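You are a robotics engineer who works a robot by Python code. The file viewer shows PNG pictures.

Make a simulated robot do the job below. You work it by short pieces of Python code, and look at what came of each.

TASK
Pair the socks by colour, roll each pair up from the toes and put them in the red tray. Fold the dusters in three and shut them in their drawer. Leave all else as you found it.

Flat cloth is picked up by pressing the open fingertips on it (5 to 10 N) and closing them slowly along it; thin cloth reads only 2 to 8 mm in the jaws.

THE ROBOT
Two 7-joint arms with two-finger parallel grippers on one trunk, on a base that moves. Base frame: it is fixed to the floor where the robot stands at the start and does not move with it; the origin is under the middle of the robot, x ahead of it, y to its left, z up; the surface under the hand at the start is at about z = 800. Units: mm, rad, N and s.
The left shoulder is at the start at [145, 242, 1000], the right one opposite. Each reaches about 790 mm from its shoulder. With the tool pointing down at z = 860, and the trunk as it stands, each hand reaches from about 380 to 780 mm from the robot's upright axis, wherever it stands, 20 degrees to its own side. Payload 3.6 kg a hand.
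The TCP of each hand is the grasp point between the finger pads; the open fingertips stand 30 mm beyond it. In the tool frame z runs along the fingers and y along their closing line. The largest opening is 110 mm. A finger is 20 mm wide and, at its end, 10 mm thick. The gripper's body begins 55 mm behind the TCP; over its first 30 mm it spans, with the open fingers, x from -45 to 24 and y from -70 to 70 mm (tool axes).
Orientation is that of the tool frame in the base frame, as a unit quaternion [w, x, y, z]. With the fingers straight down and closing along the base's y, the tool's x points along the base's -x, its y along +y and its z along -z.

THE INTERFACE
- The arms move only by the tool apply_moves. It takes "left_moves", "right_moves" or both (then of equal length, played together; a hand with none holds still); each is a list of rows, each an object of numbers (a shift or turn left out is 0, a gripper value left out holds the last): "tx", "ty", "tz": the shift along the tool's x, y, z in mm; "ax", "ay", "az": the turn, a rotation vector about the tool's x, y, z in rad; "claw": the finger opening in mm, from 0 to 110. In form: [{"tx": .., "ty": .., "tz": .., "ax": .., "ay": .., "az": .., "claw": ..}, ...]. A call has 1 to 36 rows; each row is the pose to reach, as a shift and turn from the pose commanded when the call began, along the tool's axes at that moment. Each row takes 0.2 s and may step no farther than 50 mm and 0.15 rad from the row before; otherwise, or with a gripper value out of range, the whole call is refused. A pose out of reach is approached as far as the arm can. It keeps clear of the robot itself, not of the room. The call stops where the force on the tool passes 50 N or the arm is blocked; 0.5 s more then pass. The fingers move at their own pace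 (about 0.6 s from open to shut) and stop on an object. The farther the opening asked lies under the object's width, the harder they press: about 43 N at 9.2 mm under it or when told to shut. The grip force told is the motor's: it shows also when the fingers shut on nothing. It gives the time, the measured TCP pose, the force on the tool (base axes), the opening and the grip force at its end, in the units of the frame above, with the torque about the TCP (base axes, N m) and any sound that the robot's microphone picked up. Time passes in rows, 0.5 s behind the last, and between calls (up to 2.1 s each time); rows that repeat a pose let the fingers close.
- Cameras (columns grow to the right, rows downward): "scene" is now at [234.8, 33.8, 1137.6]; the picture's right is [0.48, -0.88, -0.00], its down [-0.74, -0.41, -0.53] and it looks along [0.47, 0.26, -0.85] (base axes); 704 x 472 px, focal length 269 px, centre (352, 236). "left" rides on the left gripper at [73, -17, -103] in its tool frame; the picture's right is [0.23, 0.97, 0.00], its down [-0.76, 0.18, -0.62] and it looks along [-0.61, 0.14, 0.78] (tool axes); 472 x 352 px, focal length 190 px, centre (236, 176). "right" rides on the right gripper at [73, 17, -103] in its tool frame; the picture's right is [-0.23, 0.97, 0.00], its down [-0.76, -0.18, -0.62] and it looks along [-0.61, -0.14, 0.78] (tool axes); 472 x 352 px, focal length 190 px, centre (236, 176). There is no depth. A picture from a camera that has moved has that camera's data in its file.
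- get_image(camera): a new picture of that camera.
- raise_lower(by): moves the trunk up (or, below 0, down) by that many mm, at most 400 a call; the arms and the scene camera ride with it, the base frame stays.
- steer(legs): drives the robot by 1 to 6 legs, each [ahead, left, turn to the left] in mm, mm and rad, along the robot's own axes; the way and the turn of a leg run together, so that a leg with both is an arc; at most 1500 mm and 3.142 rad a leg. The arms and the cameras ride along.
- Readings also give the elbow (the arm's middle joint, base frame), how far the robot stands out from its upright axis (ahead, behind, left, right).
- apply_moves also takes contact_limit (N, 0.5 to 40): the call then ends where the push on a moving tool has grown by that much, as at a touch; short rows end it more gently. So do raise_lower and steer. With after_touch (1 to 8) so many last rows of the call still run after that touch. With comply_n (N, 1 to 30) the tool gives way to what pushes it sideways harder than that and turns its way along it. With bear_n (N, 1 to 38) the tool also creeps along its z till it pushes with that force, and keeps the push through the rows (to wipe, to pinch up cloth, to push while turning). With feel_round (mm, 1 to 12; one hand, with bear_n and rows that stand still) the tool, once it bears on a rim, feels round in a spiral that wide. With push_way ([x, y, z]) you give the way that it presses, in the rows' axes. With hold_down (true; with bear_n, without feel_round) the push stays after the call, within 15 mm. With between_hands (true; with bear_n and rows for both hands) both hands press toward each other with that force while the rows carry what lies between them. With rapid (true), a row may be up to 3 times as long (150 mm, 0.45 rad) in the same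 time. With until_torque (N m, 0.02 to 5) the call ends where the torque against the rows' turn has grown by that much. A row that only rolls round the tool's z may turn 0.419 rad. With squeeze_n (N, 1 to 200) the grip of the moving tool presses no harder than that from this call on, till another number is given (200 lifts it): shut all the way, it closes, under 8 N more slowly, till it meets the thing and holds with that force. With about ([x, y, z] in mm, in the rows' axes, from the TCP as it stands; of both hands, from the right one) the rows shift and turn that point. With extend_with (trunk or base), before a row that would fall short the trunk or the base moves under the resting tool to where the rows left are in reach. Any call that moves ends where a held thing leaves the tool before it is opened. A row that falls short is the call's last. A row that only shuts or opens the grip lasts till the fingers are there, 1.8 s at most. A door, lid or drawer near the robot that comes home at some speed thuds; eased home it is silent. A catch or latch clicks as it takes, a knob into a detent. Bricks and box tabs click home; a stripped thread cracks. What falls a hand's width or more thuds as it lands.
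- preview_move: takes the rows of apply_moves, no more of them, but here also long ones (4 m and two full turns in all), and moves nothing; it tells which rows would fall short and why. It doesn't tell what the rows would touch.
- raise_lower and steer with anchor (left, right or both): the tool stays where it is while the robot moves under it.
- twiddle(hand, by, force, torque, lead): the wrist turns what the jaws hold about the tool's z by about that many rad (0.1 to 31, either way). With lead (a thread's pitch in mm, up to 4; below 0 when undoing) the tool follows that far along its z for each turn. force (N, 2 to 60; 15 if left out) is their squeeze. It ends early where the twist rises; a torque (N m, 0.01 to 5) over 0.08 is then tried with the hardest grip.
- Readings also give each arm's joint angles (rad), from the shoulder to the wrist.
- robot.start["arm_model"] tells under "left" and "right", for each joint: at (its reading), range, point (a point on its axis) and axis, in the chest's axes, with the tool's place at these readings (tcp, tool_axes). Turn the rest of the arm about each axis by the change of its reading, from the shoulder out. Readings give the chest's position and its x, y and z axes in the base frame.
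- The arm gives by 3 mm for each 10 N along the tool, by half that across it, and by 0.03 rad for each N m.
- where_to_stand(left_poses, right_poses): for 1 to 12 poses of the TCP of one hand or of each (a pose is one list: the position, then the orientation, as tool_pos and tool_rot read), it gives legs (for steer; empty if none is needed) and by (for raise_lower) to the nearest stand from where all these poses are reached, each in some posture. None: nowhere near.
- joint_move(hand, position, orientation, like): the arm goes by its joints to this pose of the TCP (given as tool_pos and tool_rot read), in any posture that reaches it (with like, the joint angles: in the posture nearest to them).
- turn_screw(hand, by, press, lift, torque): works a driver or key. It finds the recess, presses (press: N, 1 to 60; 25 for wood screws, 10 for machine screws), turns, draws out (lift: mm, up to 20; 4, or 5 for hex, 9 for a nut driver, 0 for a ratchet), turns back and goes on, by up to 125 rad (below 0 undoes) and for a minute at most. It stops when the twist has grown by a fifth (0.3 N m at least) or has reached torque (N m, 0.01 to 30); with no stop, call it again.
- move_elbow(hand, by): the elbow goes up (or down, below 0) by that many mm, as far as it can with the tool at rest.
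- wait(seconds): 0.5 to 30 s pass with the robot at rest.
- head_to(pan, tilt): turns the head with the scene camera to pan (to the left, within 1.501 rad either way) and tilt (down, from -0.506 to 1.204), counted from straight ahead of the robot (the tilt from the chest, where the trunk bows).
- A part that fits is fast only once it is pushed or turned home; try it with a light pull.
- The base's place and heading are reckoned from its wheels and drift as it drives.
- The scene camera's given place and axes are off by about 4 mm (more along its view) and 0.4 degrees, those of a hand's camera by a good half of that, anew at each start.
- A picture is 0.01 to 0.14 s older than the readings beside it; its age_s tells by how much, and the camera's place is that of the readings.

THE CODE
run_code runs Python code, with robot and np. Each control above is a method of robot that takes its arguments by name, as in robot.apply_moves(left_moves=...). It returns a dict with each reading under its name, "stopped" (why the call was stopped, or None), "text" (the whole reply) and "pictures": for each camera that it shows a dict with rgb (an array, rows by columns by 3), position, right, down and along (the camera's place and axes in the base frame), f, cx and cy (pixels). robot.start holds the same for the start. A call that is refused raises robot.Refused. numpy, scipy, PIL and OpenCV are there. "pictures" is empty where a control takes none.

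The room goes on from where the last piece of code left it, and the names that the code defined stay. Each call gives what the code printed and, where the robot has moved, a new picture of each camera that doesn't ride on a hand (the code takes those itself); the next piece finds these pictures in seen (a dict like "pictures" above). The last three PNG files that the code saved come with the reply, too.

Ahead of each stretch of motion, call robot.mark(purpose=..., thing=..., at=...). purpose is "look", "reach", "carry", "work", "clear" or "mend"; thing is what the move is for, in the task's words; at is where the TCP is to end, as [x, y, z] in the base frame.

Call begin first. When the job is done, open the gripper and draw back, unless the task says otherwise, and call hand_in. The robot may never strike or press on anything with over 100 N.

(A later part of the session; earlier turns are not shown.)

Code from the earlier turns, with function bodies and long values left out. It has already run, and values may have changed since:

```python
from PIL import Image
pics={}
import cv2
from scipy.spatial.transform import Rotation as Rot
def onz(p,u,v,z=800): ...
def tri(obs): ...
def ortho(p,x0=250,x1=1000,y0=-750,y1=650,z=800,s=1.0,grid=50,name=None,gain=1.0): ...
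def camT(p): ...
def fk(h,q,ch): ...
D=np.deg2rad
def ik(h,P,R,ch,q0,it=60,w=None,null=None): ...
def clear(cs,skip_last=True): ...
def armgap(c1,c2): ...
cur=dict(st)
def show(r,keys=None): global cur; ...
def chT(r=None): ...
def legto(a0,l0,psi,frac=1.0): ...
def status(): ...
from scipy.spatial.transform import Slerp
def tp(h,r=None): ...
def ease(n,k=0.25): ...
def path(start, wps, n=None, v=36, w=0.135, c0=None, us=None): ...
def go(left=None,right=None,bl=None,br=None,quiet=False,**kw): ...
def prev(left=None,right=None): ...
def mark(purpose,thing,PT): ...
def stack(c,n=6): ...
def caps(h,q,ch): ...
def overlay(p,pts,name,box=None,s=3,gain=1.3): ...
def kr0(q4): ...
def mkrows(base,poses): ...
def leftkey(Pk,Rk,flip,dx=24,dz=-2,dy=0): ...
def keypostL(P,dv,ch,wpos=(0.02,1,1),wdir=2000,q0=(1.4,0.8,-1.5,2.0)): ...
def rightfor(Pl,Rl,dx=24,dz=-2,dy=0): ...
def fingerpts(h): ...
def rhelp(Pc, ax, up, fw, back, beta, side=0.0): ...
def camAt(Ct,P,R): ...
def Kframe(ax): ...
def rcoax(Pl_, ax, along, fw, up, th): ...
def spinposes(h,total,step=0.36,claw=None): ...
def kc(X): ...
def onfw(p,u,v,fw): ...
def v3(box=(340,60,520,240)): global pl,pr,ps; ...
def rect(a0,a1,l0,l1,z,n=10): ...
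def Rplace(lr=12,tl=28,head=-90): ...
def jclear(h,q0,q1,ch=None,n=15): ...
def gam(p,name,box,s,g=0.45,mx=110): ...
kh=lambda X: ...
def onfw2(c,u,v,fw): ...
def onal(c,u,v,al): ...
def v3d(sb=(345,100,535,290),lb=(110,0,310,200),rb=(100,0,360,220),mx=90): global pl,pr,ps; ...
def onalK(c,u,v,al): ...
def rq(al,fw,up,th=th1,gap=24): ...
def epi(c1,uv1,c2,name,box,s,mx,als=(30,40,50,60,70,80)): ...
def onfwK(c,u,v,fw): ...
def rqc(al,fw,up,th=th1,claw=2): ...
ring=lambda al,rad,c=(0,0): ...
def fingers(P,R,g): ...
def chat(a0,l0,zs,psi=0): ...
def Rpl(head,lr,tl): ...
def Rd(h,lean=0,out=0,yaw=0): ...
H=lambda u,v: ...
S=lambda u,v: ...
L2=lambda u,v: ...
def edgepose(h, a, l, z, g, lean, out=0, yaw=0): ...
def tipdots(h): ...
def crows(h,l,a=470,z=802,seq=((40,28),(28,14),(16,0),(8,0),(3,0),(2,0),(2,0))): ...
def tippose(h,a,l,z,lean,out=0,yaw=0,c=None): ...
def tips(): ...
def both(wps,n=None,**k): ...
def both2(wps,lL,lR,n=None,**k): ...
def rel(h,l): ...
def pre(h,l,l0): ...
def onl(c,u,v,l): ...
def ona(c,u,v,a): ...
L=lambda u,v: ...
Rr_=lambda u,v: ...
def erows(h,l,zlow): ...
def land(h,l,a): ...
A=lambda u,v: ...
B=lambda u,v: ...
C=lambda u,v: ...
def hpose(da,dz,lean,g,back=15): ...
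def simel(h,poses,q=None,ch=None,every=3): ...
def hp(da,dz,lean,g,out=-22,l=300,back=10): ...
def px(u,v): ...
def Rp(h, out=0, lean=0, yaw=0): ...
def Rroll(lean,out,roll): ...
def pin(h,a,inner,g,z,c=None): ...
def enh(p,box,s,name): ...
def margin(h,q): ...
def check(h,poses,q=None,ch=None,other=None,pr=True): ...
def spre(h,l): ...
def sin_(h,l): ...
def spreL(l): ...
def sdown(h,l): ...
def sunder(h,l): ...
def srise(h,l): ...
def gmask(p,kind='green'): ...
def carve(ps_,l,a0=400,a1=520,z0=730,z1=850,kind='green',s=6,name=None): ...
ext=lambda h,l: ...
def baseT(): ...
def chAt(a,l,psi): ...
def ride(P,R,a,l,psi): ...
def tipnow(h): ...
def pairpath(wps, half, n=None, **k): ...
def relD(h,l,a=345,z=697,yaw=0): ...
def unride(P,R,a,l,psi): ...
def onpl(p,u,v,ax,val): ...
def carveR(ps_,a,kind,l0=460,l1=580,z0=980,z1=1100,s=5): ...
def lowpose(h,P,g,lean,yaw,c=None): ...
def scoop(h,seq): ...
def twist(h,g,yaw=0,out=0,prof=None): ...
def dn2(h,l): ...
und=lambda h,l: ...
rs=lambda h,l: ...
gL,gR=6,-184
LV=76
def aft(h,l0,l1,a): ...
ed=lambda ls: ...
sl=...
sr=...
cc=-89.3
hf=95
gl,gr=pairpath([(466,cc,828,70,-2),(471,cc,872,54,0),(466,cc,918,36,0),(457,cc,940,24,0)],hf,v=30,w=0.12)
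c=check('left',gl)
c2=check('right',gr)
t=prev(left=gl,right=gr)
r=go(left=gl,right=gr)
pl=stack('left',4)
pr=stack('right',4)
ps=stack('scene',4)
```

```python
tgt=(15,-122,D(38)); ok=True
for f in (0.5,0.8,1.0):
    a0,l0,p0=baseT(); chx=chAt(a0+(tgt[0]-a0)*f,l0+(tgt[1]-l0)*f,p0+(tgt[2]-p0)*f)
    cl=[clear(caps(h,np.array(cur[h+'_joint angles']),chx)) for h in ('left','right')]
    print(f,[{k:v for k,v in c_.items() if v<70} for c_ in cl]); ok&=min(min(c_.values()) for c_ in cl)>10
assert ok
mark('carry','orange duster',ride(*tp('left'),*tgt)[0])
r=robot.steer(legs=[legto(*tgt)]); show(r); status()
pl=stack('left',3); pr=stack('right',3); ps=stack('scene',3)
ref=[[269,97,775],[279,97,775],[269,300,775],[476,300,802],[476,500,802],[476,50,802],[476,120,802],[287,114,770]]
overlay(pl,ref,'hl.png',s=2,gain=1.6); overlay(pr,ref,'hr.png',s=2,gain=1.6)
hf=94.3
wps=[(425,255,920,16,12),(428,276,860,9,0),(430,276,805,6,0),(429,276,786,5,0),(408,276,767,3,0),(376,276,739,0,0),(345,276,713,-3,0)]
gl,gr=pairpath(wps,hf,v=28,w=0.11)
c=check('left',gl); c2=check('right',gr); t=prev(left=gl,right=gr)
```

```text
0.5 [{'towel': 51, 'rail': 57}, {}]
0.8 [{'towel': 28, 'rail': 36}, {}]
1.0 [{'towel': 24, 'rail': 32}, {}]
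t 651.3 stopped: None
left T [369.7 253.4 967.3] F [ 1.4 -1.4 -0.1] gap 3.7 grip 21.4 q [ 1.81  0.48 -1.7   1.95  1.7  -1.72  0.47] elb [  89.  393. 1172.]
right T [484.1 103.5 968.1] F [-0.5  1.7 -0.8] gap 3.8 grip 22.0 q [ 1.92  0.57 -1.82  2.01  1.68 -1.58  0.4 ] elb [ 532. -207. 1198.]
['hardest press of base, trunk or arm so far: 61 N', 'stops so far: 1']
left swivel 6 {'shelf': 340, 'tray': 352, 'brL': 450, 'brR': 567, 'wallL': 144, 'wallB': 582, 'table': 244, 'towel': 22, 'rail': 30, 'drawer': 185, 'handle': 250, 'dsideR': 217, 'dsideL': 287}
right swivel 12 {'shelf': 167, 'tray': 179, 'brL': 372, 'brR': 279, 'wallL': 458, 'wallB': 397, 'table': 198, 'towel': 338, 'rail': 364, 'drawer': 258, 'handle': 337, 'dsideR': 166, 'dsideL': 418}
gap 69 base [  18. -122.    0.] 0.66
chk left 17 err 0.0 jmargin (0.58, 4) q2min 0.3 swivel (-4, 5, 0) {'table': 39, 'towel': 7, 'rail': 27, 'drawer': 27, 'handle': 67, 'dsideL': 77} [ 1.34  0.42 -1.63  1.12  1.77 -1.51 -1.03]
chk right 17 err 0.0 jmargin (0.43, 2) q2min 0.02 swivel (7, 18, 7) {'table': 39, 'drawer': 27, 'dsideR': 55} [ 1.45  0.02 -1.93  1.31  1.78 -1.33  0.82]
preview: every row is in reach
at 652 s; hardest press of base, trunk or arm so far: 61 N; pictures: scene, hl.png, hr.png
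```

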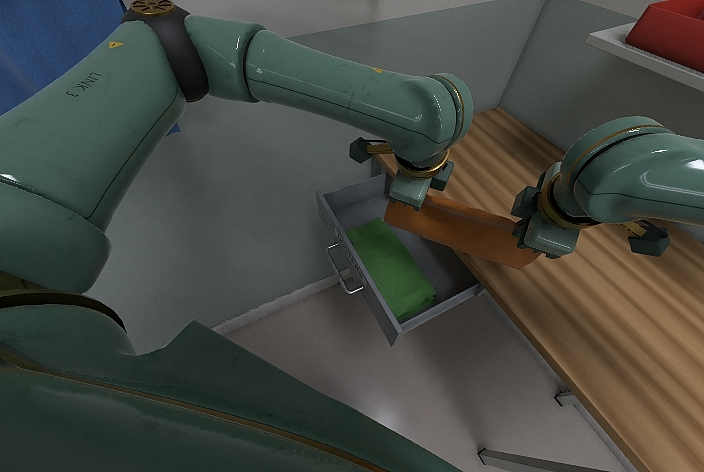

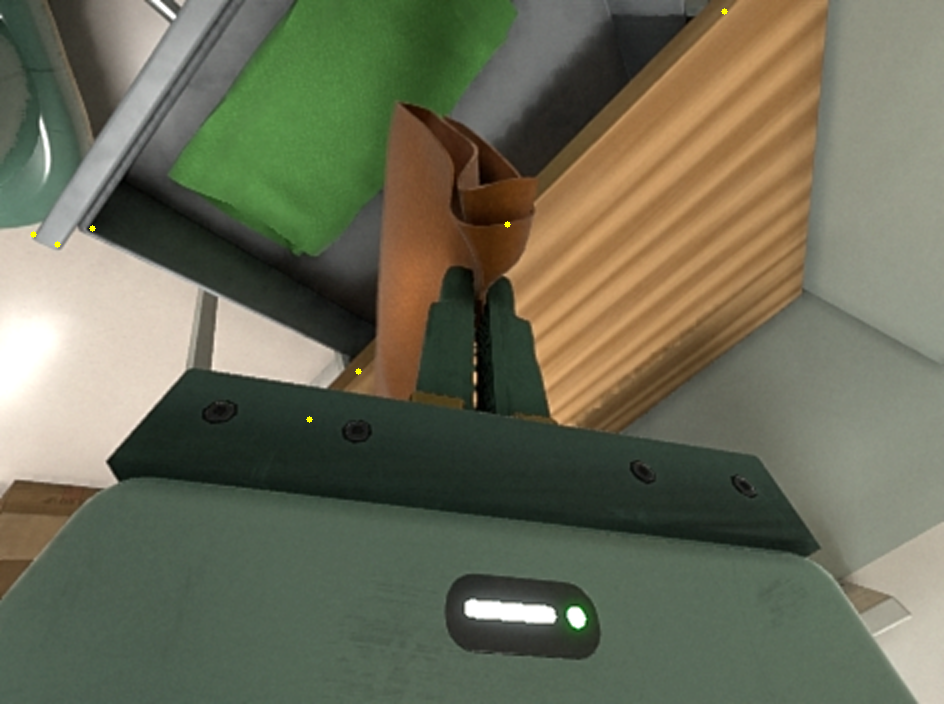

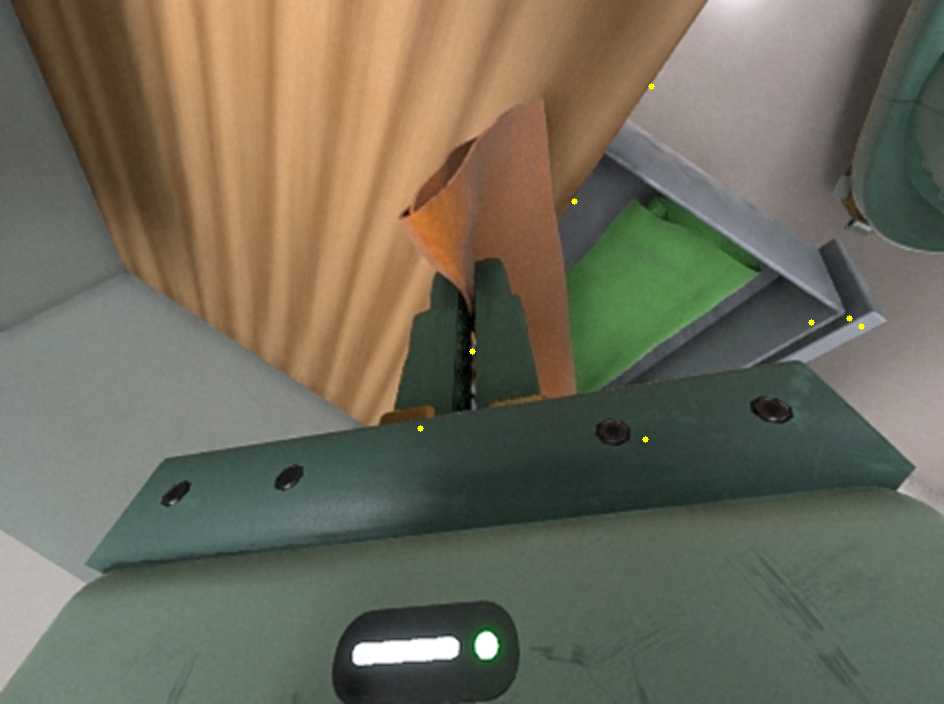

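```python
assert c[1]<1 and c2[1]<1 and 'every row' in t
mark('carry','orange duster',gl[-1][0])
r=go(left=gl,right=gr)
pl=stack('left',3); pr=stack('right',3)
overlay(pl,[],'hl.png',s=2,gain=2.2); overlay(pr,[],'hr.png',s=2,gain=2)
```

```text
t 655.6 stopped: None
left T [347.6 369.7 742.6] F [ 0.4 -1.9  0.2] gap 3.7 grip 21.5 q [ 1.34  0.42 -1.62  1.13  1.76 -1.51 -1.03] elb [  86.  369. 1038.]
right T [346.5 180.7 743.6] F [ 0.1  2.6 -0.6] gap 3.8 grip 21.5 q [ 1.44  0.03 -1.92  1.32  1.78 -1.34  0.83] elb [ 450.  -66. 1054.]
["left joints allow a turn about the tool's z of: [1.92, -4.189]", "right joints allow a turn about the tool's z of: [2.443, -3.84]", 'hardest press of base, trunk or arm so far: 61 N', 'stops so far: 1']
at 656 s; hardest press of base, trunk or arm so far: 61 N; pictures: scene, hl.png, hr.png
```

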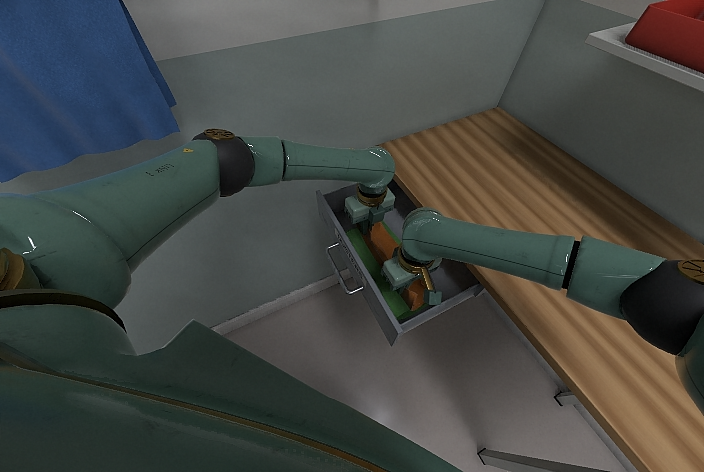

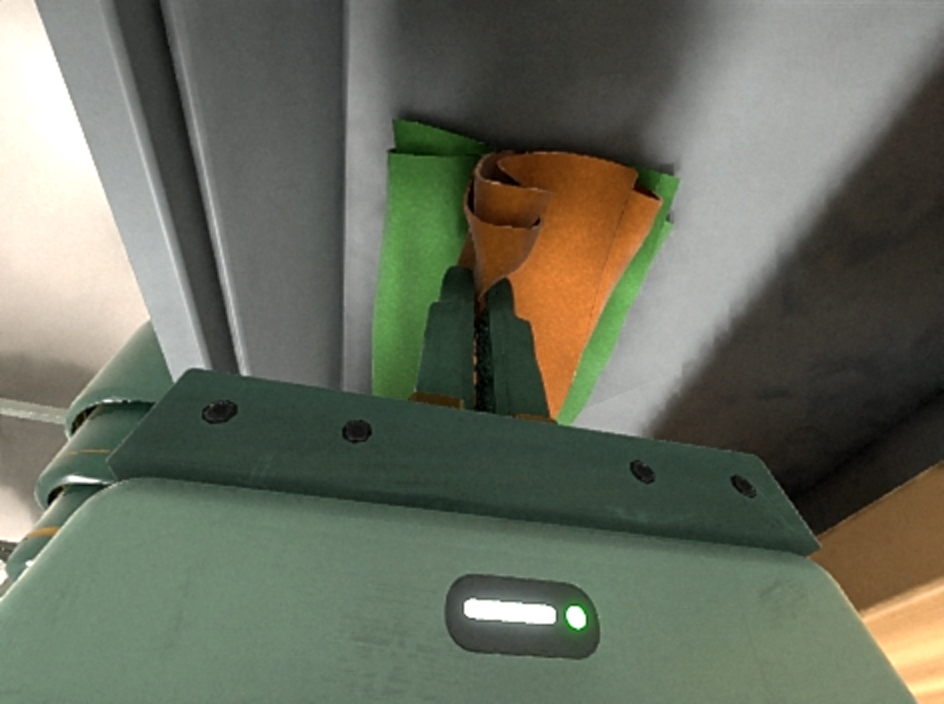

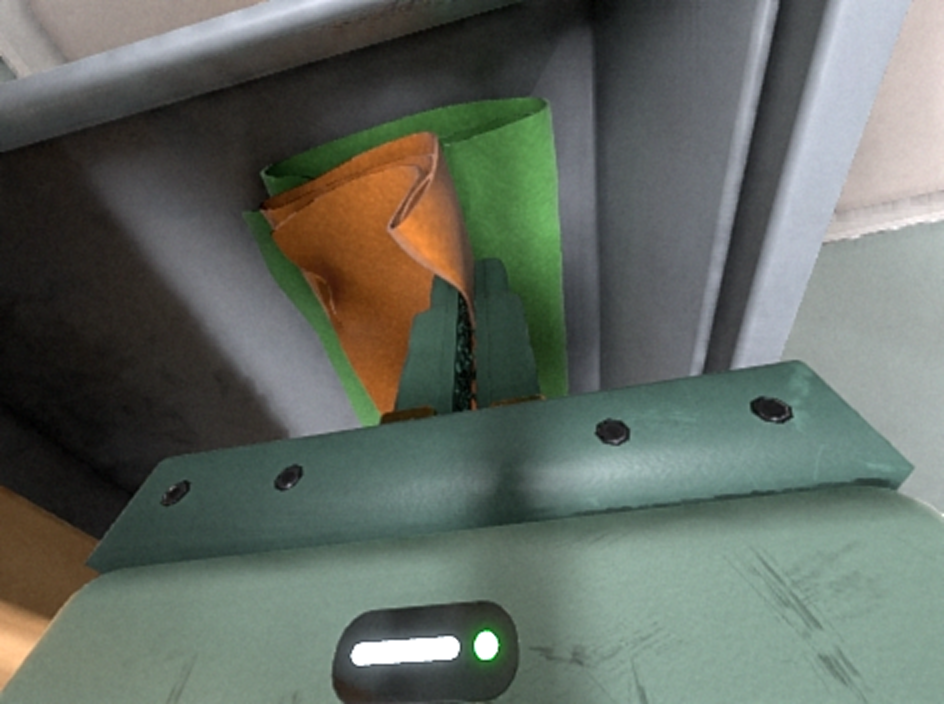

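```python
def relD2(h,l,a=331,z=703):
    return [tippose(h,a+7,l,z+4,1),tippose(h,a,l,z,4)]+[tippose(h,a+da,l,z+dz,ln,c=c) for da,dz,ln,c in [(-1,0,4,14),(-4,1,4,26),(-7,7,3,27),(-9,20,2,26),(-8,42,2,26),(0,74,3,28),(14,108,6,30),(28,138,9,30),(34,152,10,30)]]
gl=relD2('left',370.3); gr=relD2('right',181.7)
c=check('left',gl); c2=check('right',gr); t=prev(left=gl,right=gr)
assert c[1]<1 and c2[1]<1 and min(c[3],c2[3])>-0.1 and 'every row' in t
mark('clear','orange duster',gl[-1][0])
r=go(left=gl,right=gr,squeeze_n=200)
pl=stack('left',4); pr=stack('right',4); ps=stack('scene',4)
a=ortho(camT(pl),280,480,270,460,695,3.6,20,gain=2); b=ortho(camT(pr),280,480,100,290,695,3.6,20,gain=1.8)
Image.fromarray(np.hstack([a,b])).save('o.png'); overlay(ps,[],'s0.png',box=(300,170,500,350),s=5,gain=1.8)
```

```text
chk left 11 err 0.0 jmargin (0.89, 2) q2min 0.49 swivel (-2, 0, -2) {'table': 58, 'towel': 4, 'rail': 63, 'drawer': 6, 'handle': 44, 'dsideL': 66} [ 1.55  0.63 -1.54  1.53  1.83 -1.55 -0.86]
chk right 11 err 0.0 jmargin (0.34, 2) q2min -0.06 swivel (8, 17, 17) {'table': 58, 'drawer': 6, 'handle': 63, 'dsideR': 49} [ 1.81  0.03 -1.91  1.6   1.96 -1.6   1.14]
preview: every row is in reach
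t 658.9 stopped: None
left T [359.5 372.3 885.8] F [ 0.2 -0.2 -0.2] gap 30.4 grip 0.1 q [ 1.55  0.63 -1.55  1.52  1.84 -1.56 -0.86] elb [  43.  412. 1106.]
right T [359.8 182.9 883.8] F [ 0.2  0.8 -0.6] gap 30.2 grip 0.1 q [ 1.81  0.02 -1.92  1.59  1.96 -1.59  1.14] elb [ 463.  -54. 1168.]
["left joints allow a turn about the tool's z of: [2.094, -4.189]", "right joints allow a turn about the tool's z of: [2.443, -4.363]", 'hardest press of base, trunk or arm so far: 61 N', 'stops so far: 1']
at 659 s; hardest press of base, trunk or arm so far: 61 N; pictures: scene, o.png, s0.png
```

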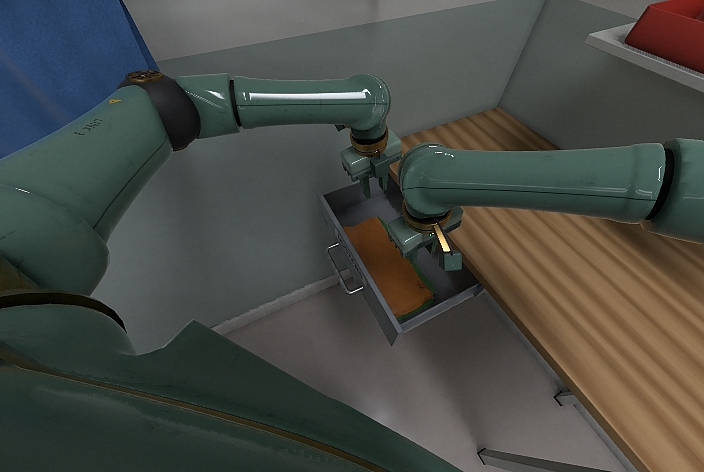

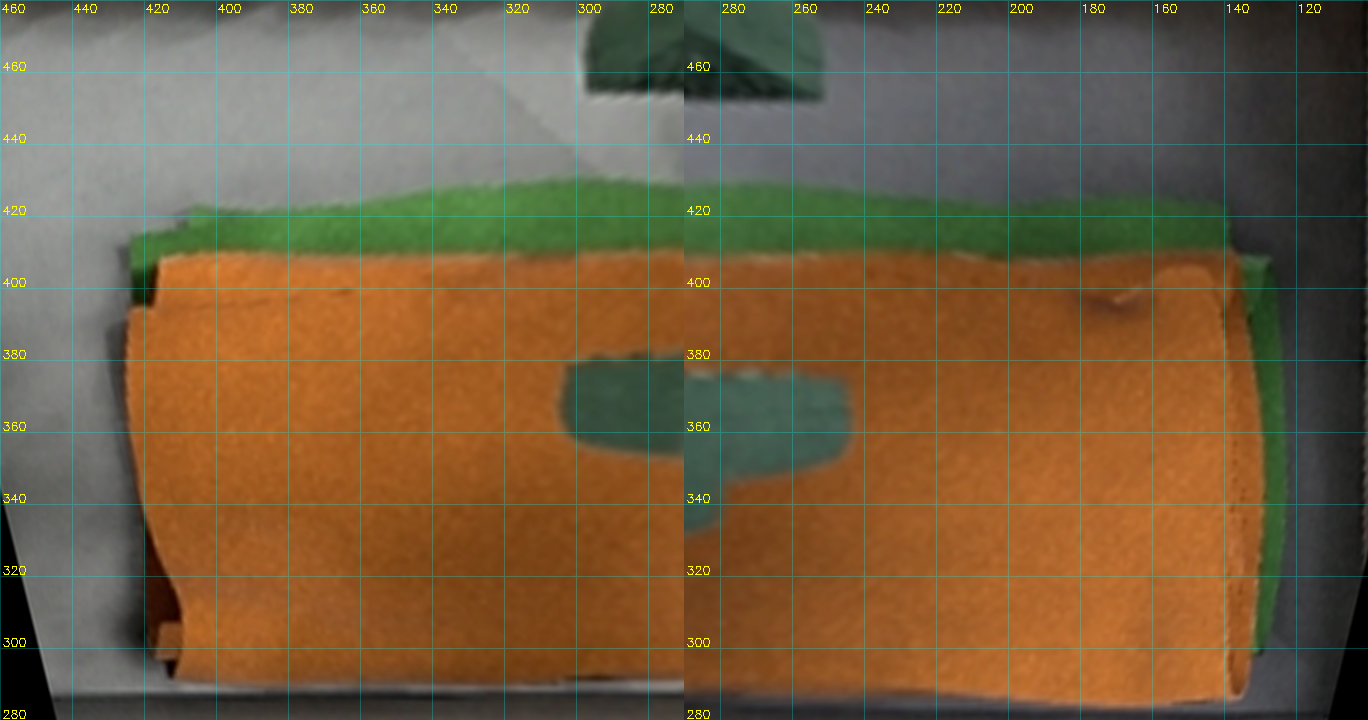

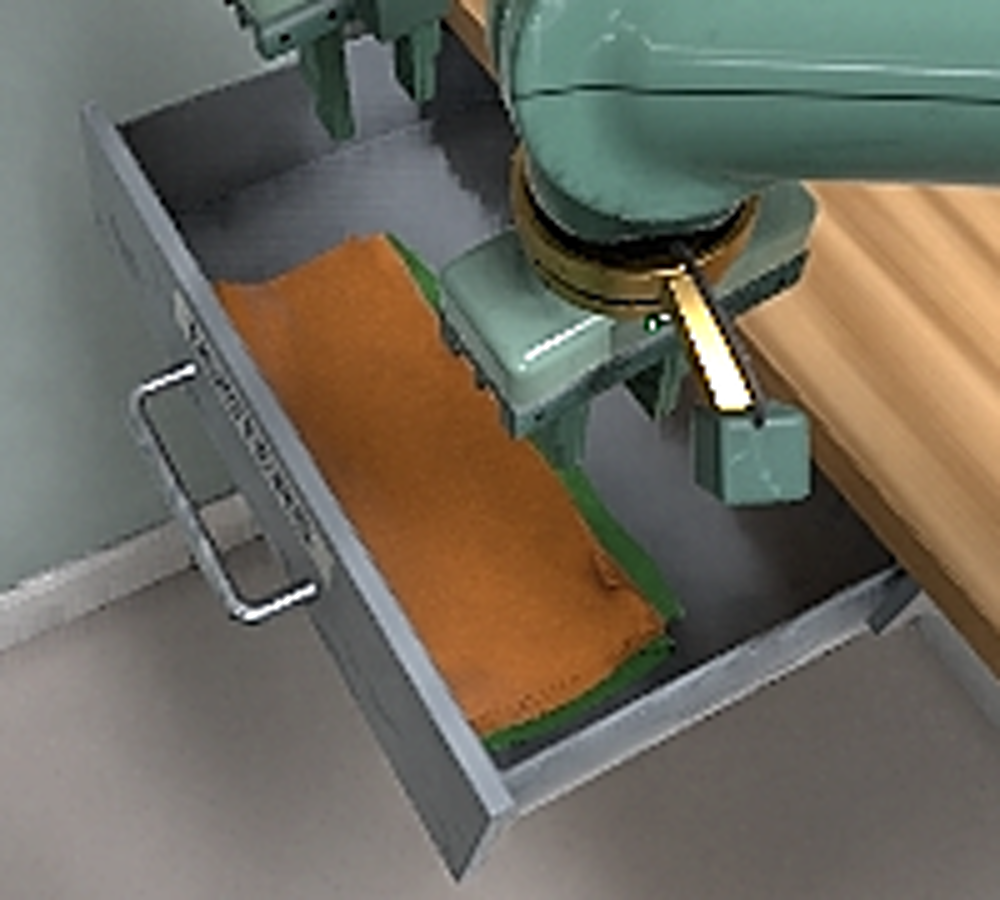

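```python
So=camT(pics['oS1'])
print([onz(So,u/2,v/2,z).round() for z in (1015,1025) for u,v in [(415,250),(698,257)]])
stand=(-40,-110,D(95))
oL,oR=-200,30
tg={h:tippose(h,a,402,1000,118,0,90) for h,a in (('left',oL),('right',oR))}
G={}
for h in ('left','right'):
    P,R=unride(tg[h][0],tg[h][1],*stand); P0,R0=tp(h); print(h,P.round())
    mid=Slerp([0,1],Rot.from_matrix([R0,R]))(0.3).as_matrix()
    G[h]=path(tp(h),[((P0*0.6+P*0.4)+([10,-15,10] if h=='left' else [0,0,15]),mid,40),(P,R,56)],c0=30,n=18)
    c=check(h,G[h]); q=c[0]
    for f in (0.2,0.4,0.6,0.8,1):
        a0,l0,p0=baseT(); chx=chAt(a0+(stand[0]-a0)*f,l0+(stand[1]-l0)*f,p0+(stand[2]-p0)*f)
        print('   ',f,{k:v for k,v in clear(caps(h,q,chx)).items() if v<70},fk(h,q,chx)[2][3].round())
t=prev(left=G['left'],right=G['right'])
```

```text
[array([-218.,  517., 1015.]), array([  43.,  529., 1015.]), array([-207.,  502., 1025.]), array([  44.,  514., 1025.])]
left [340. 274. 986.]
chk left 18 err 0.0 jmargin (0.25, 4) q2min 0.63 swivel (-22, -2, -22) {'towel': -8, 'rail': 57} [ 0.86  0.63 -1.48  1.98 -0.86 -1.64  0.73]
    0.2 {} [-134.  339.  950.]
    0.4 {} [-234.  304.  950.]
    0.6 {'towel': 55} [-325.  253.  950.]
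    0.8 {'towel': 53} [-403.  187.  950.]
    1 {} [-467.  109.  950.]
right [464.  81. 986.]
chk right 18 err 134.2 jmargin (0.03, 6) q2min -0.3 swivel (18, 62, 56) {} [ 2.11 -0.18 -2.51  2.1   1.77 -2.83  2.42]
    0.2 {} [ 374.   54. 1244.]
    0.4 {} [ 321.  126. 1244.]
    0.6 {} [ 254.  189. 1244.]
    0.8 {} [ 177.  239. 1244.]
    1 {'towel': 52} [  91.  275. 1244.]
preview: right hand would fall short: row 14, 15, 16, 17, 18 (row 14: joint 3, 6 at its end (1 is at the shoulder); short by 11.0 mm and 0.157 rad; another posture of the arm reaches the last pose; with extend_with the robot looks for a place from which the rows are in reach)
at 659 s; hardest press of base, trunk or arm so far: 61 N; pictures: scene
```

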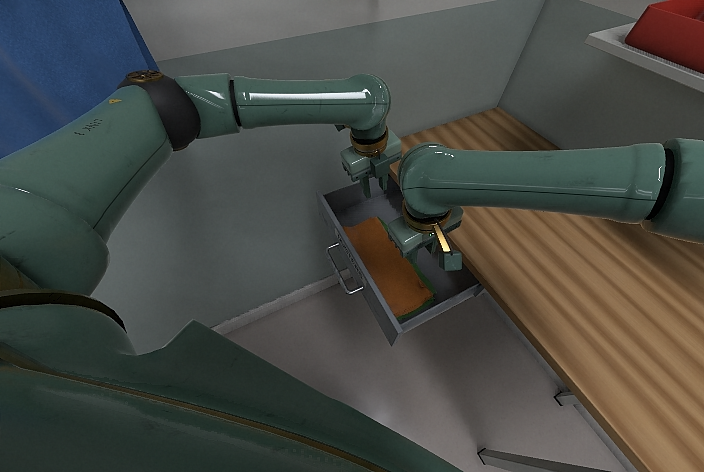

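```python
for yaw in (0,-15,-30):
    for out in (0,15,30):
        print(yaw,out,end=' '); check('right',twist('right',G['right'],yaw,out,prof=[0,1,1,0]))
for yaw in (0,15):
    for out in (0,15):
        print(yaw,out,end=' '); check('left',twist('left',G['left'],yaw,out,prof=[0,1,1,0]))
```

```text
0 0 chk right 18 err 134.2 jmargin (0.03, 6) q2min -0.3 swivel (18, 62, 56) {} [ 2.11 -0.18 -2.51  2.1   1.77 -2.83  2.42]
0 15 chk right 18 err 135.1 jmargin (0.02, 3) q2min -0.36 swivel (19, 65, 65) {} [ 2.2  -0.35 -2.54  2.13  2.03 -2.82  2.61]
0 30 chk right 18 err 154.0 jmargin (0.02, 2) q2min -0.38 swivel (20, 64, 64) {} [ 2.25 -0.38 -2.48  2.15  2.1  -2.8   2.61]
-15 0 chk right 18 err 146.8 jmargin (0.03, 2) q2min -0.37 swivel (19, 62, 62) {} [ 2.23 -0.3  -2.49  2.17  1.98 -2.76  2.6 ]
-15 15 chk right 18 err 151.3 jmargin (0.02, 2) q2min -0.38 swivel (19, 64, 64) {} [ 2.24 -0.38 -2.49  2.15  2.12 -2.83  2.64]
-15 30 chk right 18 err 164.2 jmargin (0.02, 2) q2min -0.38 swivel (20, 63, 63) {} [ 2.27 -0.38 -2.45  2.16  2.13 -2.8   2.59]
-30 0 chk right 18 err 153.1 jmargin (0.04, 6) q2min -0.35 swivel (19, 62, 62) {} [ 2.23 -0.35 -2.48  2.14  2.06 -2.81  2.57]
-30 15 chk right 18 err 179.5 jmargin (0.04, 2) q2min -0.36 swivel (20, 63, 62) {} [ 2.26 -0.36 -2.45  2.15  2.04 -2.74  2.5 ]
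-30 30 chk right 18 err 177.8 jmargin (0.02, 6) q2min -0.38 swivel (21, 61, 61) {} [ 2.29 -0.38 -2.4   2.19  2.22 -2.84  2.67]
0 0 chk left 18 err 0.0 jmargin (0.25, 4) q2min 0.63 swivel (-22, -2, -22) {'towel': -8, 'rail': 57} [ 0.86  0.63 -1.48  1.98 -0.86 -1.64  0.73]
0 15 chk left 18 err 0.0 jmargin (0.31, 4) q2min 0.55 swivel (-9, 1, 1) {'towel': -1, 'rail': 53} [ 1.25  0.58 -1.95  1.98 -0.43 -2.11  1.07]
15 0 chk left 18 err 0.0 jmargin (0.3, 4) q2min 0.55 swivel (-8, 3, 3) {'towel': -4, 'rail': 52} [ 1.27  0.57 -1.97  1.98 -0.4  -2.14  1.09]
15 15 chk left 18 err 0.0 jmargin (0.03, 6) q2min 0.35 swivel (-4, 26, 26) {'towel': 3, 'rail': 48} [ 1.58  0.39 -2.36  1.98  0.29 -2.72  1.72]
at 659 s; hardest press of base, trunk or arm so far: 61 N; pictures: none, as the robot has not moved
```

```python
for yaw in (0,15,30):
    for out in (-12,-24,-36):
        print(yaw,out,end=' '); check('right',twist('right',G['right'],yaw,out,prof=[0,1,0.8,0]))
```

```text
0 -12 chk right 18 err 121.1 jmargin (0.07, 3) q2min -0.06 swivel (18, 50, 45) {} [ 1.97  0.1  -2.5   2.12  1.26 -2.78  2.28]
0 -24 chk right 18 err 0.0 jmargin (0.04, 6) q2min 0.08 swivel (8, 32, 8) {} [ 1.38  0.44 -2.13  2.    0.25 -2.82  1.54]
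0 -36 chk right 18 err 0.0 jmargin (0.15, 3) q2min 0.1 swivel (5, 28, 5) {} [ 1.34  0.46 -2.08  2.    0.1  -2.7   1.4 ]
15 -12 chk right 18 err 0.0 jmargin (0.02, 6) q2min 0.06 swivel (9, 28, 9) {} [ 1.38  0.44 -2.14  2.    0.27 -2.84  1.56]
15 -24 chk right 18 err 0.0 jmargin (0.13, 4) q2min 0.09 swivel (-1, 20, -1) {} [ 1.25  0.5  -1.98  2.   -0.12 -2.5   1.2 ]
15 -36 chk right 18 err 0.0 jmargin (0.15, 4) q2min 0.11 swivel (-12, 16, -12) {} [ 1.07  0.55 -1.77  2.   -0.45 -2.21  0.92]
30 -12 chk right 18 err 0.0 jmargin (0.12, 4) q2min 0.07 swivel (-6, 16, -6) {} [ 1.17  0.53 -1.88  2.   -0.3  -2.35  1.05]
30 -24 chk right 18 err 0.0 jmargin (0.15, 4) q2min 0.1 swivel (-20, 16, -20) {} [ 0.94  0.56 -1.62  2.   -0.63 -2.03  0.78]
30 -36 chk right 18 err 0.0 jmargin (0.22, 4) q2min 0.12 swivel (-36, 15, -36) {'table': 61} [ 0.68  0.54 -1.32  2.   -0.92 -1.7   0.57]
at 659 s; hardest press of base, trunk or arm so far: 61 N; pictures: none, as the robot has not moved
```

```python
gl=twist('left',G['left'],0,13,prof=[0,1,1,0]); gr=twist('right',G['right'],20,-22,prof=[0,1,0.8,0])
def gapcheck(gl,gr):
    ch=chT(); ql=np.array(cur['left_joint angles']); qr=np.array(cur['right_joint angles']); m=1e9
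    for a,b in zip(gl,gr):
        ql=ik('left',a[0],a[1],ch,ql)[0]; qr=ik('right',b[0],b[1],ch,qr)[0]; m=min(m,armgap(caps('left',ql,ch),caps('right',qr,ch)))
    st=max(max(Rot.from_matrix(([tp(h)[1]]+[x[1] for x in g])[i].T@g[i][1]).magnitude() for i in range(len(g))) for h,g in (('left',gl),('right',gr)))
    print('armgap',round(m),'max turn',round(st,3)); return m,st
m,st=gapcheck(gl,gr)
if st>0.148:
    for h in ('left','right'):
        P,R=unride(tg[h][0],tg[h][1],*stand); P0,R0=tp(h); mid=Slerp([0,1],Rot.from_matrix([R0,R]))(0.3).as_matrix()
        G[h]=path(tp(h),[((P0*0.6+P*0.4)+([10,-15,10] if h=='left' else [0,0,15]),mid,40),(P,R,56)],c0=30,n=21)
    gl=twist('left',G['left'],0,13,prof=[0,1,1,0]); gr=twist('right',G['right'],20,-22,prof=[0,1,0.8,0]); m,st=gapcheck(gl,gr)
c=check('left',gl); c2=check('right',gr); t=prev(left=gl,right=gr)
```

```text
armgap 73 max turn 0.2
armgap 72 max turn 0.172
chk left 21 err 0.0 jmargin (0.3, 4) q2min 0.58 swivel (-10, -1, -2) {'towel': -2, 'rail': 53} [ 1.2   0.59 -1.89  1.98 -0.49 -2.05  1.01]
chk right 21 err 0.0 jmargin (0.13, 4) q2min 0.08 swivel (-5, 17, -5) {} [ 1.19  0.52 -1.91  2.   -0.26 -2.39  1.08]
preview: every row is in reach
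at 659 s; hardest press of base, trunk or arm so far: 61 N; pictures: scene
```

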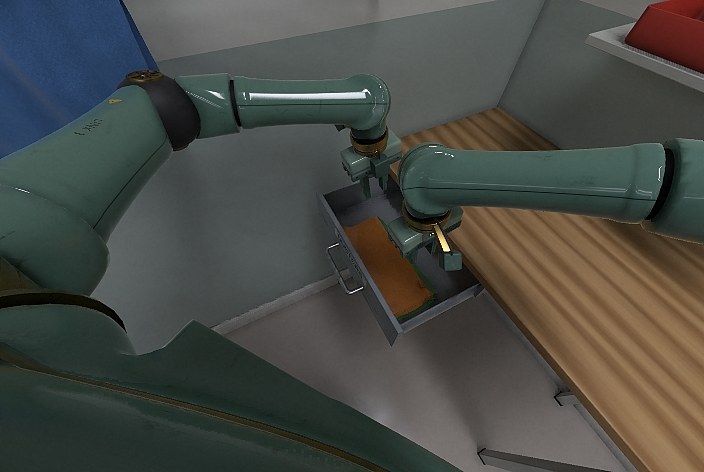

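```python
def resample(gl,gr,v=40,w=0.142):
    G_={h:[(*tp(h),g[0][2])]+list(g) for h,g in (('left',gl),('right',gr))}; n=len(gl)
    seg=[max(max(np.linalg.norm(G_[h][i+1][0]-G_[h][i][0])/v,Rot.from_matrix(G_[h][i][1].T@G_[h][i+1][1]).magnitude()/w) for h in G_) for i in range(n)]
    u=np.r_[0,np.cumsum(np.maximum(seg,1e-3))]; m=int(np.ceil(u[-1]*1.12))
    while True:
        s=np.clip(ease(m,0.12),0,1)*u[-1]
        if np.diff(np.r_[0,s]).max()<=1.0: break
        m+=1
    out=[]
    for h in ('left','right'):
        P=np.array([x[0] for x in G_[h]]); Pi=np.c_[[np.interp(s,u,P[:,k]) for k in range(3)]].T
        R=Slerp(u,Rot.from_matrix([x[1] for x in G_[h]]))(s).as_matrix()
        C=[None]*m if G_[h][1][2] is None else np.interp(s,u,[x[2] for x in G_[h]])
        out.append(list(zip(Pi,R,C)))
    return out
gl,gr=resample(gl,gr); m,st=gapcheck(gl,gr)
c=check('left',gl); c2=check('right',gr); t=prev(left=gl,right=gr)
assert st<0.149 and c[1]<1 and c2[1]<1 and min(c[3],c2[3])>-0.1 and 'every row' in t
mark('reach','blue duster',gl[-1][0])
r=go(left=gl,right=gr)
ok=True
for f in (0.2,0.4,0.6,0.8,1):
    a0,l0,p0=baseT(); chx=chAt(a0+(stand[0]-a0)*f,l0+(stand[1]-l0)*f,p0+(stand[2]-p0)*f)
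    cl=[clear(caps(h,np.array(cur[h+'_joint angles']),chx)) for h in ('left','right')]
    print(f,[{k:v for k,v in c_.items() if v<70} for c_ in cl]); ok&=min(min(c_.values()) for c_ in cl)>20
assert ok
mark('reach','blue duster',tg['left'][0])
r=robot.steer(legs=[legto(*stand)]); show(r); status()
pl=stack('left',4); pr=stack('right',4); ps=stack('scene',4); pics['bL1']=pl; pics['bR1']=pr; pics['bS1']=ps
overlay(pl,[],'hl.png',box=(150,20,350,220),s=5,gain=1.5); overlay(pr,[],'hr.png',box=(120,20,320,220),s=5,gain=1.4); overlay(ps,[],'s0.png',s=2,gain=1.4)
```

```text
armgap 71 max turn 0.133
chk left 20 err 0.0 jmargin (0.3, 4) q2min 0.58 swivel (-10, -1, -2) {'towel': -2, 'rail': 53} [ 1.2   0.6  -1.89  1.98 -0.5  -2.04  1.01]
chk right 20 err 0.0 jmargin (0.13, 4) q2min 0.06 swivel (-5, 17, -5) {} [ 1.19  0.52 -1.91  2.   -0.26 -2.39  1.08]
preview: every row is in reach
t 664.0 stopped: None
left T [340.3 273.4 985. ] F [ 0.5 -2.   0.5] gap 55.4 grip 0.1 q [ 1.18  0.6  -1.87  1.99 -0.52 -2.03  0.99] elb [  19.  382. 1003.]
right T [464.6  80.5 985.8] F [-0.5  1.8 -0.8] gap 55.4 grip 0.0 q [ 1.19  0.52 -1.91  2.   -0.26 -2.39  1.08] elb [ 495. -221.  998.]
["left joints allow a turn about the tool's z of: [4.887, -2.443]", "right joints allow a turn about the tool's z of: [2.443, -4.538]", 'hardest press of base, trunk or arm so far: 61 N', 'stops so far: 1']
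0.2 [{'towel': 41}, {}]
0.4 [{'towel': 68}, {}]
0.6 [{'towel': 57}, {}]
0.8 [{'towel': 55}, {}]
1 [{}, {}]
t 667.0 stopped: None
left T [-196.6  379.8  985. ] F [ 2.7 -0.3  0.6] gap 55.4 grip 0.1 q [ 1.18  0.6  -1.87  1.99 -0.52 -2.03  0.99] elb [-463.  169. 1003.]
right T [ 32.8 379.7 985.4] F [-1.6  0.2 -0.8] gap 55.4 grip 0.0 q [ 1.19  0.52 -1.91  2.   -0.26 -2.39  1.08] elb [302. 241. 998.]
['hardest press of base, trunk or arm so far: 61 N', 'stops so far: 1']
left swivel -3 {'shelf': 897, 'tray': 910, 'brL': 1001, 'brR': 1065, 'wallL': 189, 'wallB': 1129, 'table': 623, 'towel': 69, 'rail': 216, 'drawer': 422, 'handle': 406, 'dsideR': 433, 'dsideL': 469}
right swivel -5 {'shelf': 397, 'tray': 412, 'brL': 499, 'brR': 597, 'wallL': 190, 'wallB': 628, 'table': 199, 'towel': 69, 'rail': 216, 'drawer': 140, 'handle': 187, 'dsideR': 175, 'dsideL': 277}
gap 110 base [ -48. -108.    0.] 1.656
at 667 s; hardest press of base, trunk or arm so far: 61 N; pictures: scene, hl.png, hr.png, s0.png
```

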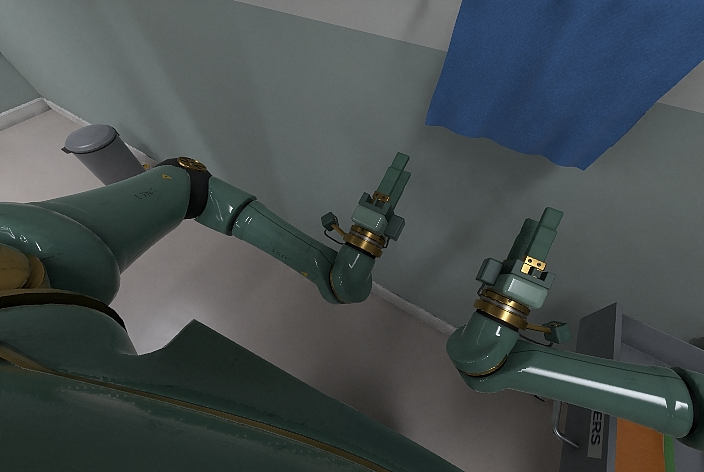

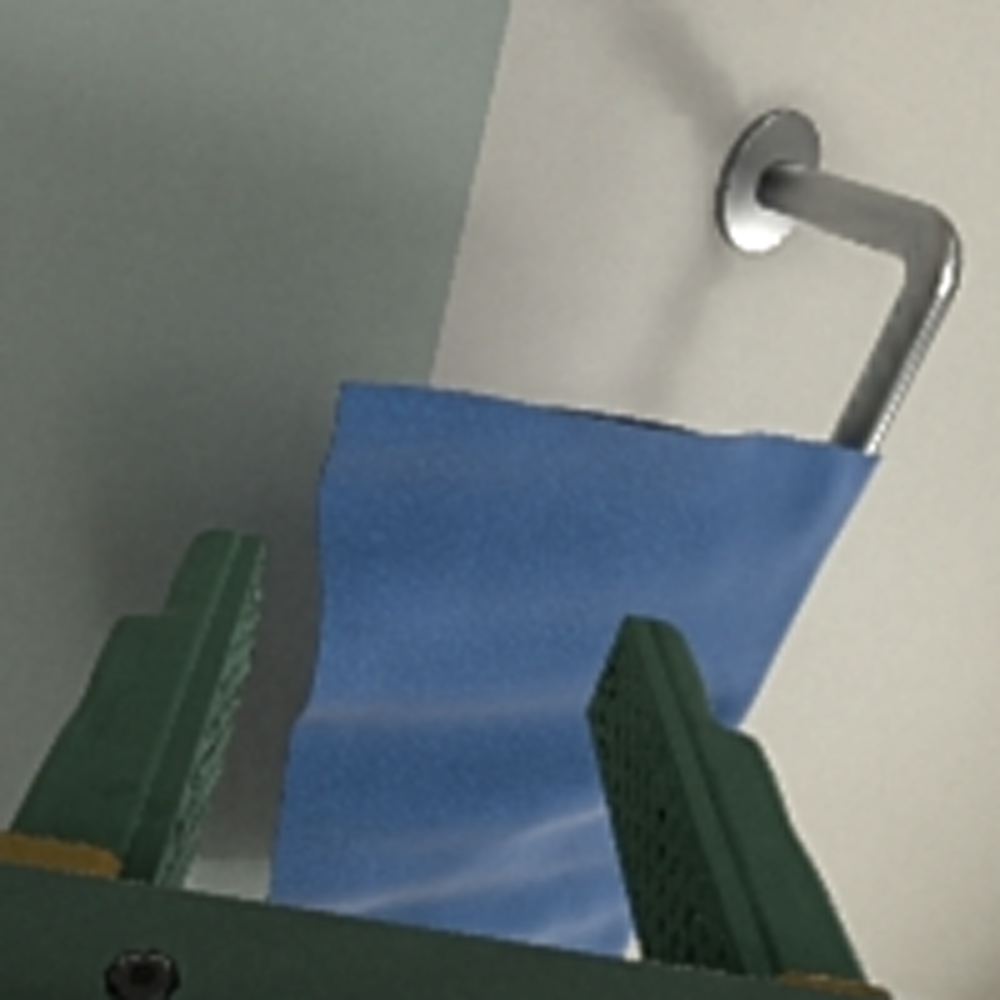

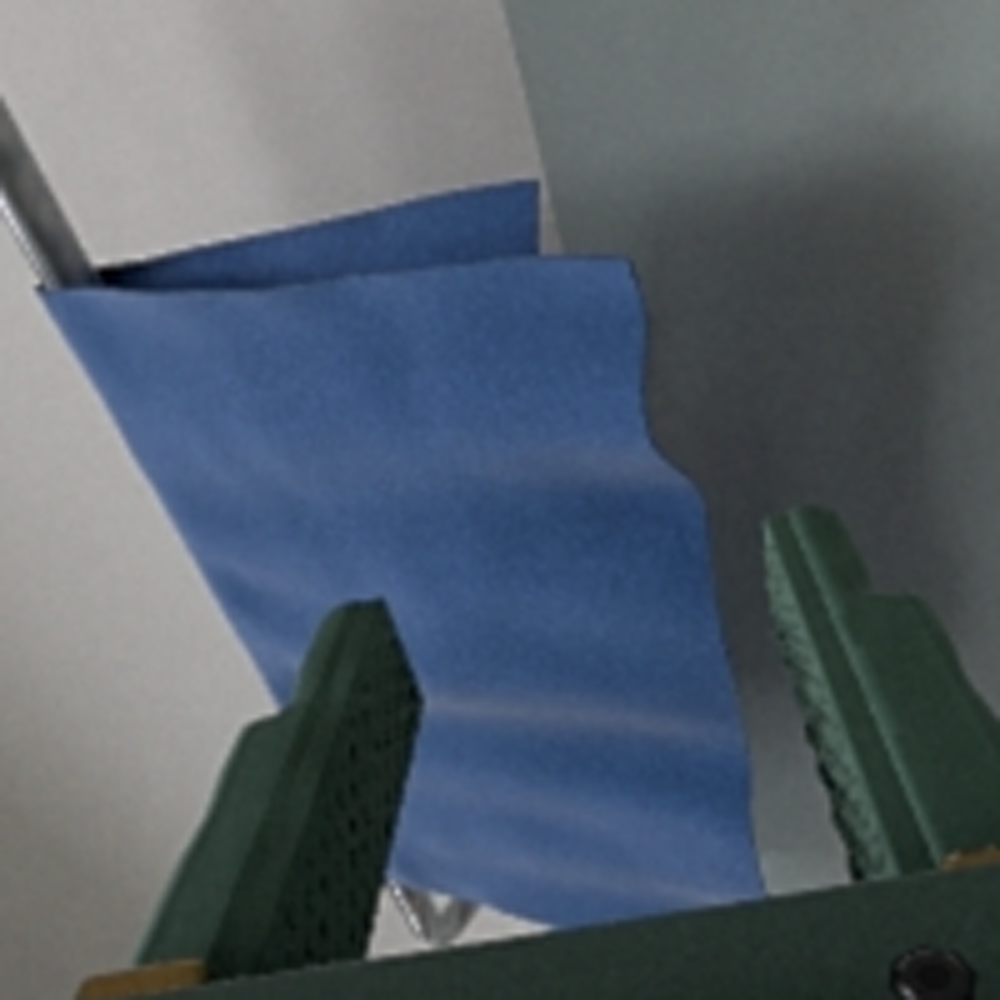

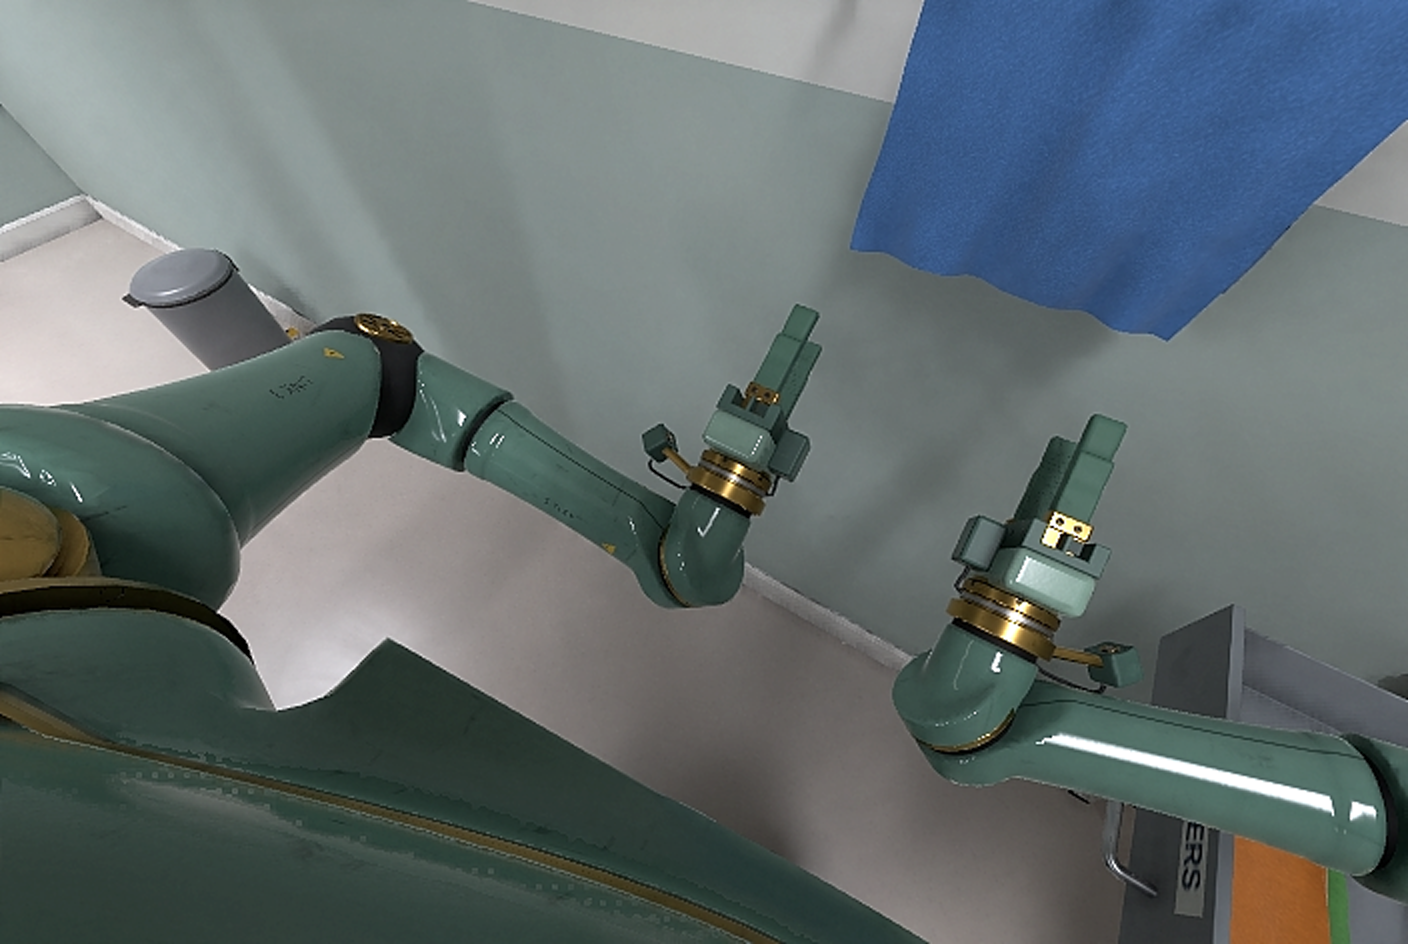

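```python
L_,R_,S_=camT(pl),camT(pr),camT(ps)
cl_,rl_=tri([(L_,150+342/5,20+382/5),(S_,851/2,247/2)]); cr_,rr_=tri([(R_,120+630/5,20+257/5),(S_,1168/2,340/2)])
print(cl_.round(1),rl_,cr_.round(1),rr_)
for p_,u0,pts,z in [(L_,150,[(342,382),(335,430),(322,485),(320,560)],cl_[2]),(R_,120,[(630,257),(643,320),(642,400),(660,455),(700,495)],cr_[2])]:
    for zz in (z-3,z,z+3): print(round(zz),[onz(p_,u0+u/5,20+v/5,zz).round()[:2].tolist() for u,v in pts])
Image.fromarray(np.hstack([carveR([pl,ps],cl_[0]+18,'blue'),carveR([pr,ps],cr_[0]-16,'blue')])).save('c.png')
```

```text
[-201.5  499.9 1024.3] [0.2620084196707434, 0.26200841967068056] [  58.9  503.3 1028.1] [6.314479717643859, 6.314479717643843]
1021 [[-203.0, 494.0], [-193.0, 494.0], [-179.0, 495.0], [-162.0, 490.0]]
1024 [[-201.0, 500.0], [-190.0, 499.0], [-176.0, 501.0], [-158.0, 496.0]]
1027 [[-199.0, 506.0], [-188.0, 505.0], [-173.0, 507.0], [-155.0, 501.0]]
1025 [[67.0, 492.0], [54.0, 493.0], [40.0, 486.0], [26.0, 490.0], [8.0, 507.0]]
1028 [[66.0, 498.0], [53.0, 499.0], [38.0, 492.0], [24.0, 495.0], [5.0, 513.0]]
1031 [[64.0, 504.0], [51.0, 505.0], [36.0, 497.0], [21.0, 501.0], [2.0, 519.0]]
at 667 s; hardest press of base, trunk or arm so far: 61 N; pictures: c.png
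```

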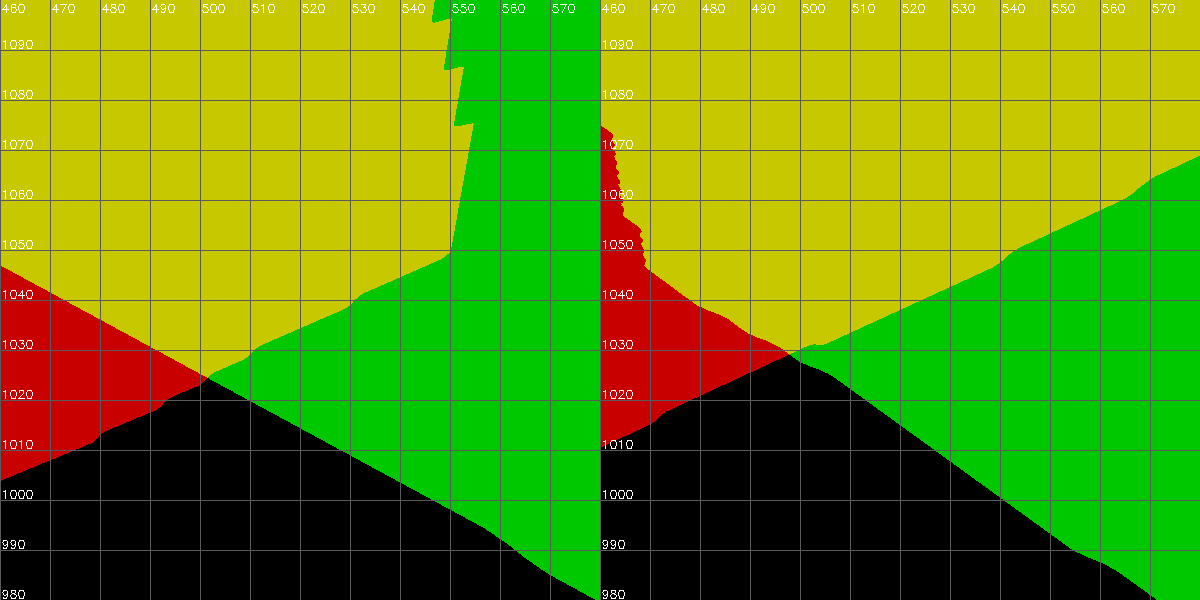

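```python
E={'left':(-184,499,1023.5),'right':(48,495,1028)}
seq=[(17,0,54,None),(14,12,48,44),(6,17,38,32),(-4,20,24,18),(-10,21,12,6),(-12,22,3,0),(-12,22,2,0)]
for h in ('left','right'):
    G[h]=path(tp(h),[lowpose(h,np.array(E[h])+[0,-40,-20],58,127,90)]+scoop(h,[(17,-11,58,None)]),c0=55,n=6)+scoop(h,seq)
c=check('left',G['left']); c2=check('right',G['right']); t=prev(left=G['left'],right=G['right'])
assert c[1]<1 and c2[1]<1 and 'every row' in t
mark('reach','blue duster',G['left'][-1][0])
r=go(left=G['left'],right=G['right'])
pl=stack('left',4); pr=stack('right',4); ps=stack('scene',4)
overlay(pl,[],'hl.png',box=(150,20,350,220),s=4,gain=1.6); overlay(pr,[],'hr.png',box=(120,20,320,220),s=4,gain=1.5); overlay(ps,[],'s0.png',box=(390,60,640,230),s=5,gain=1.5)
```

```text
chk left 13 err 0.0 jmargin (0.56, 4) q2min 0.41 swivel (-3, 2, 1) {'towel': -14} [ 1.3   0.44 -1.81  1.59 -0.62 -1.94  1.15]
chk right 13 err 0.0 jmargin (0.48, 6) q2min 0.49 swivel (-3, 8, 7) {'towel': -14} [ 1.37  0.51 -1.93  1.73 -0.35 -2.25  1.22]
preview: every row is in reach
t 669.9 stopped: None
left T [-184.2  463.4 1026.4] F [ 2.1 -0.7  0.2] gap 1.9 grip 33.7 q [ 1.29  0.44 -1.8   1.6  -0.64 -1.93  1.15] elb [-421.  206. 1020.]
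right T [  48.3  459.6 1031.3] F [-1.9  0.3 -0.5] gap 2.6 grip 13.4 q [ 1.35  0.52 -1.91  1.73 -0.37 -2.24  1.2 ] elb [ 299.  264. 1039.]
["left joints allow a turn about the tool's z of: [5.061, -2.094]", "right joints allow a turn about the tool's z of: [2.269, -4.887]", 'hardest press of base, trunk or arm so far: 61 N', 'stops so far: 1']
at 670 s; hardest press of base, trunk or arm so far: 61 N; pictures: scene, hl.png, hr.png, s0.png
```

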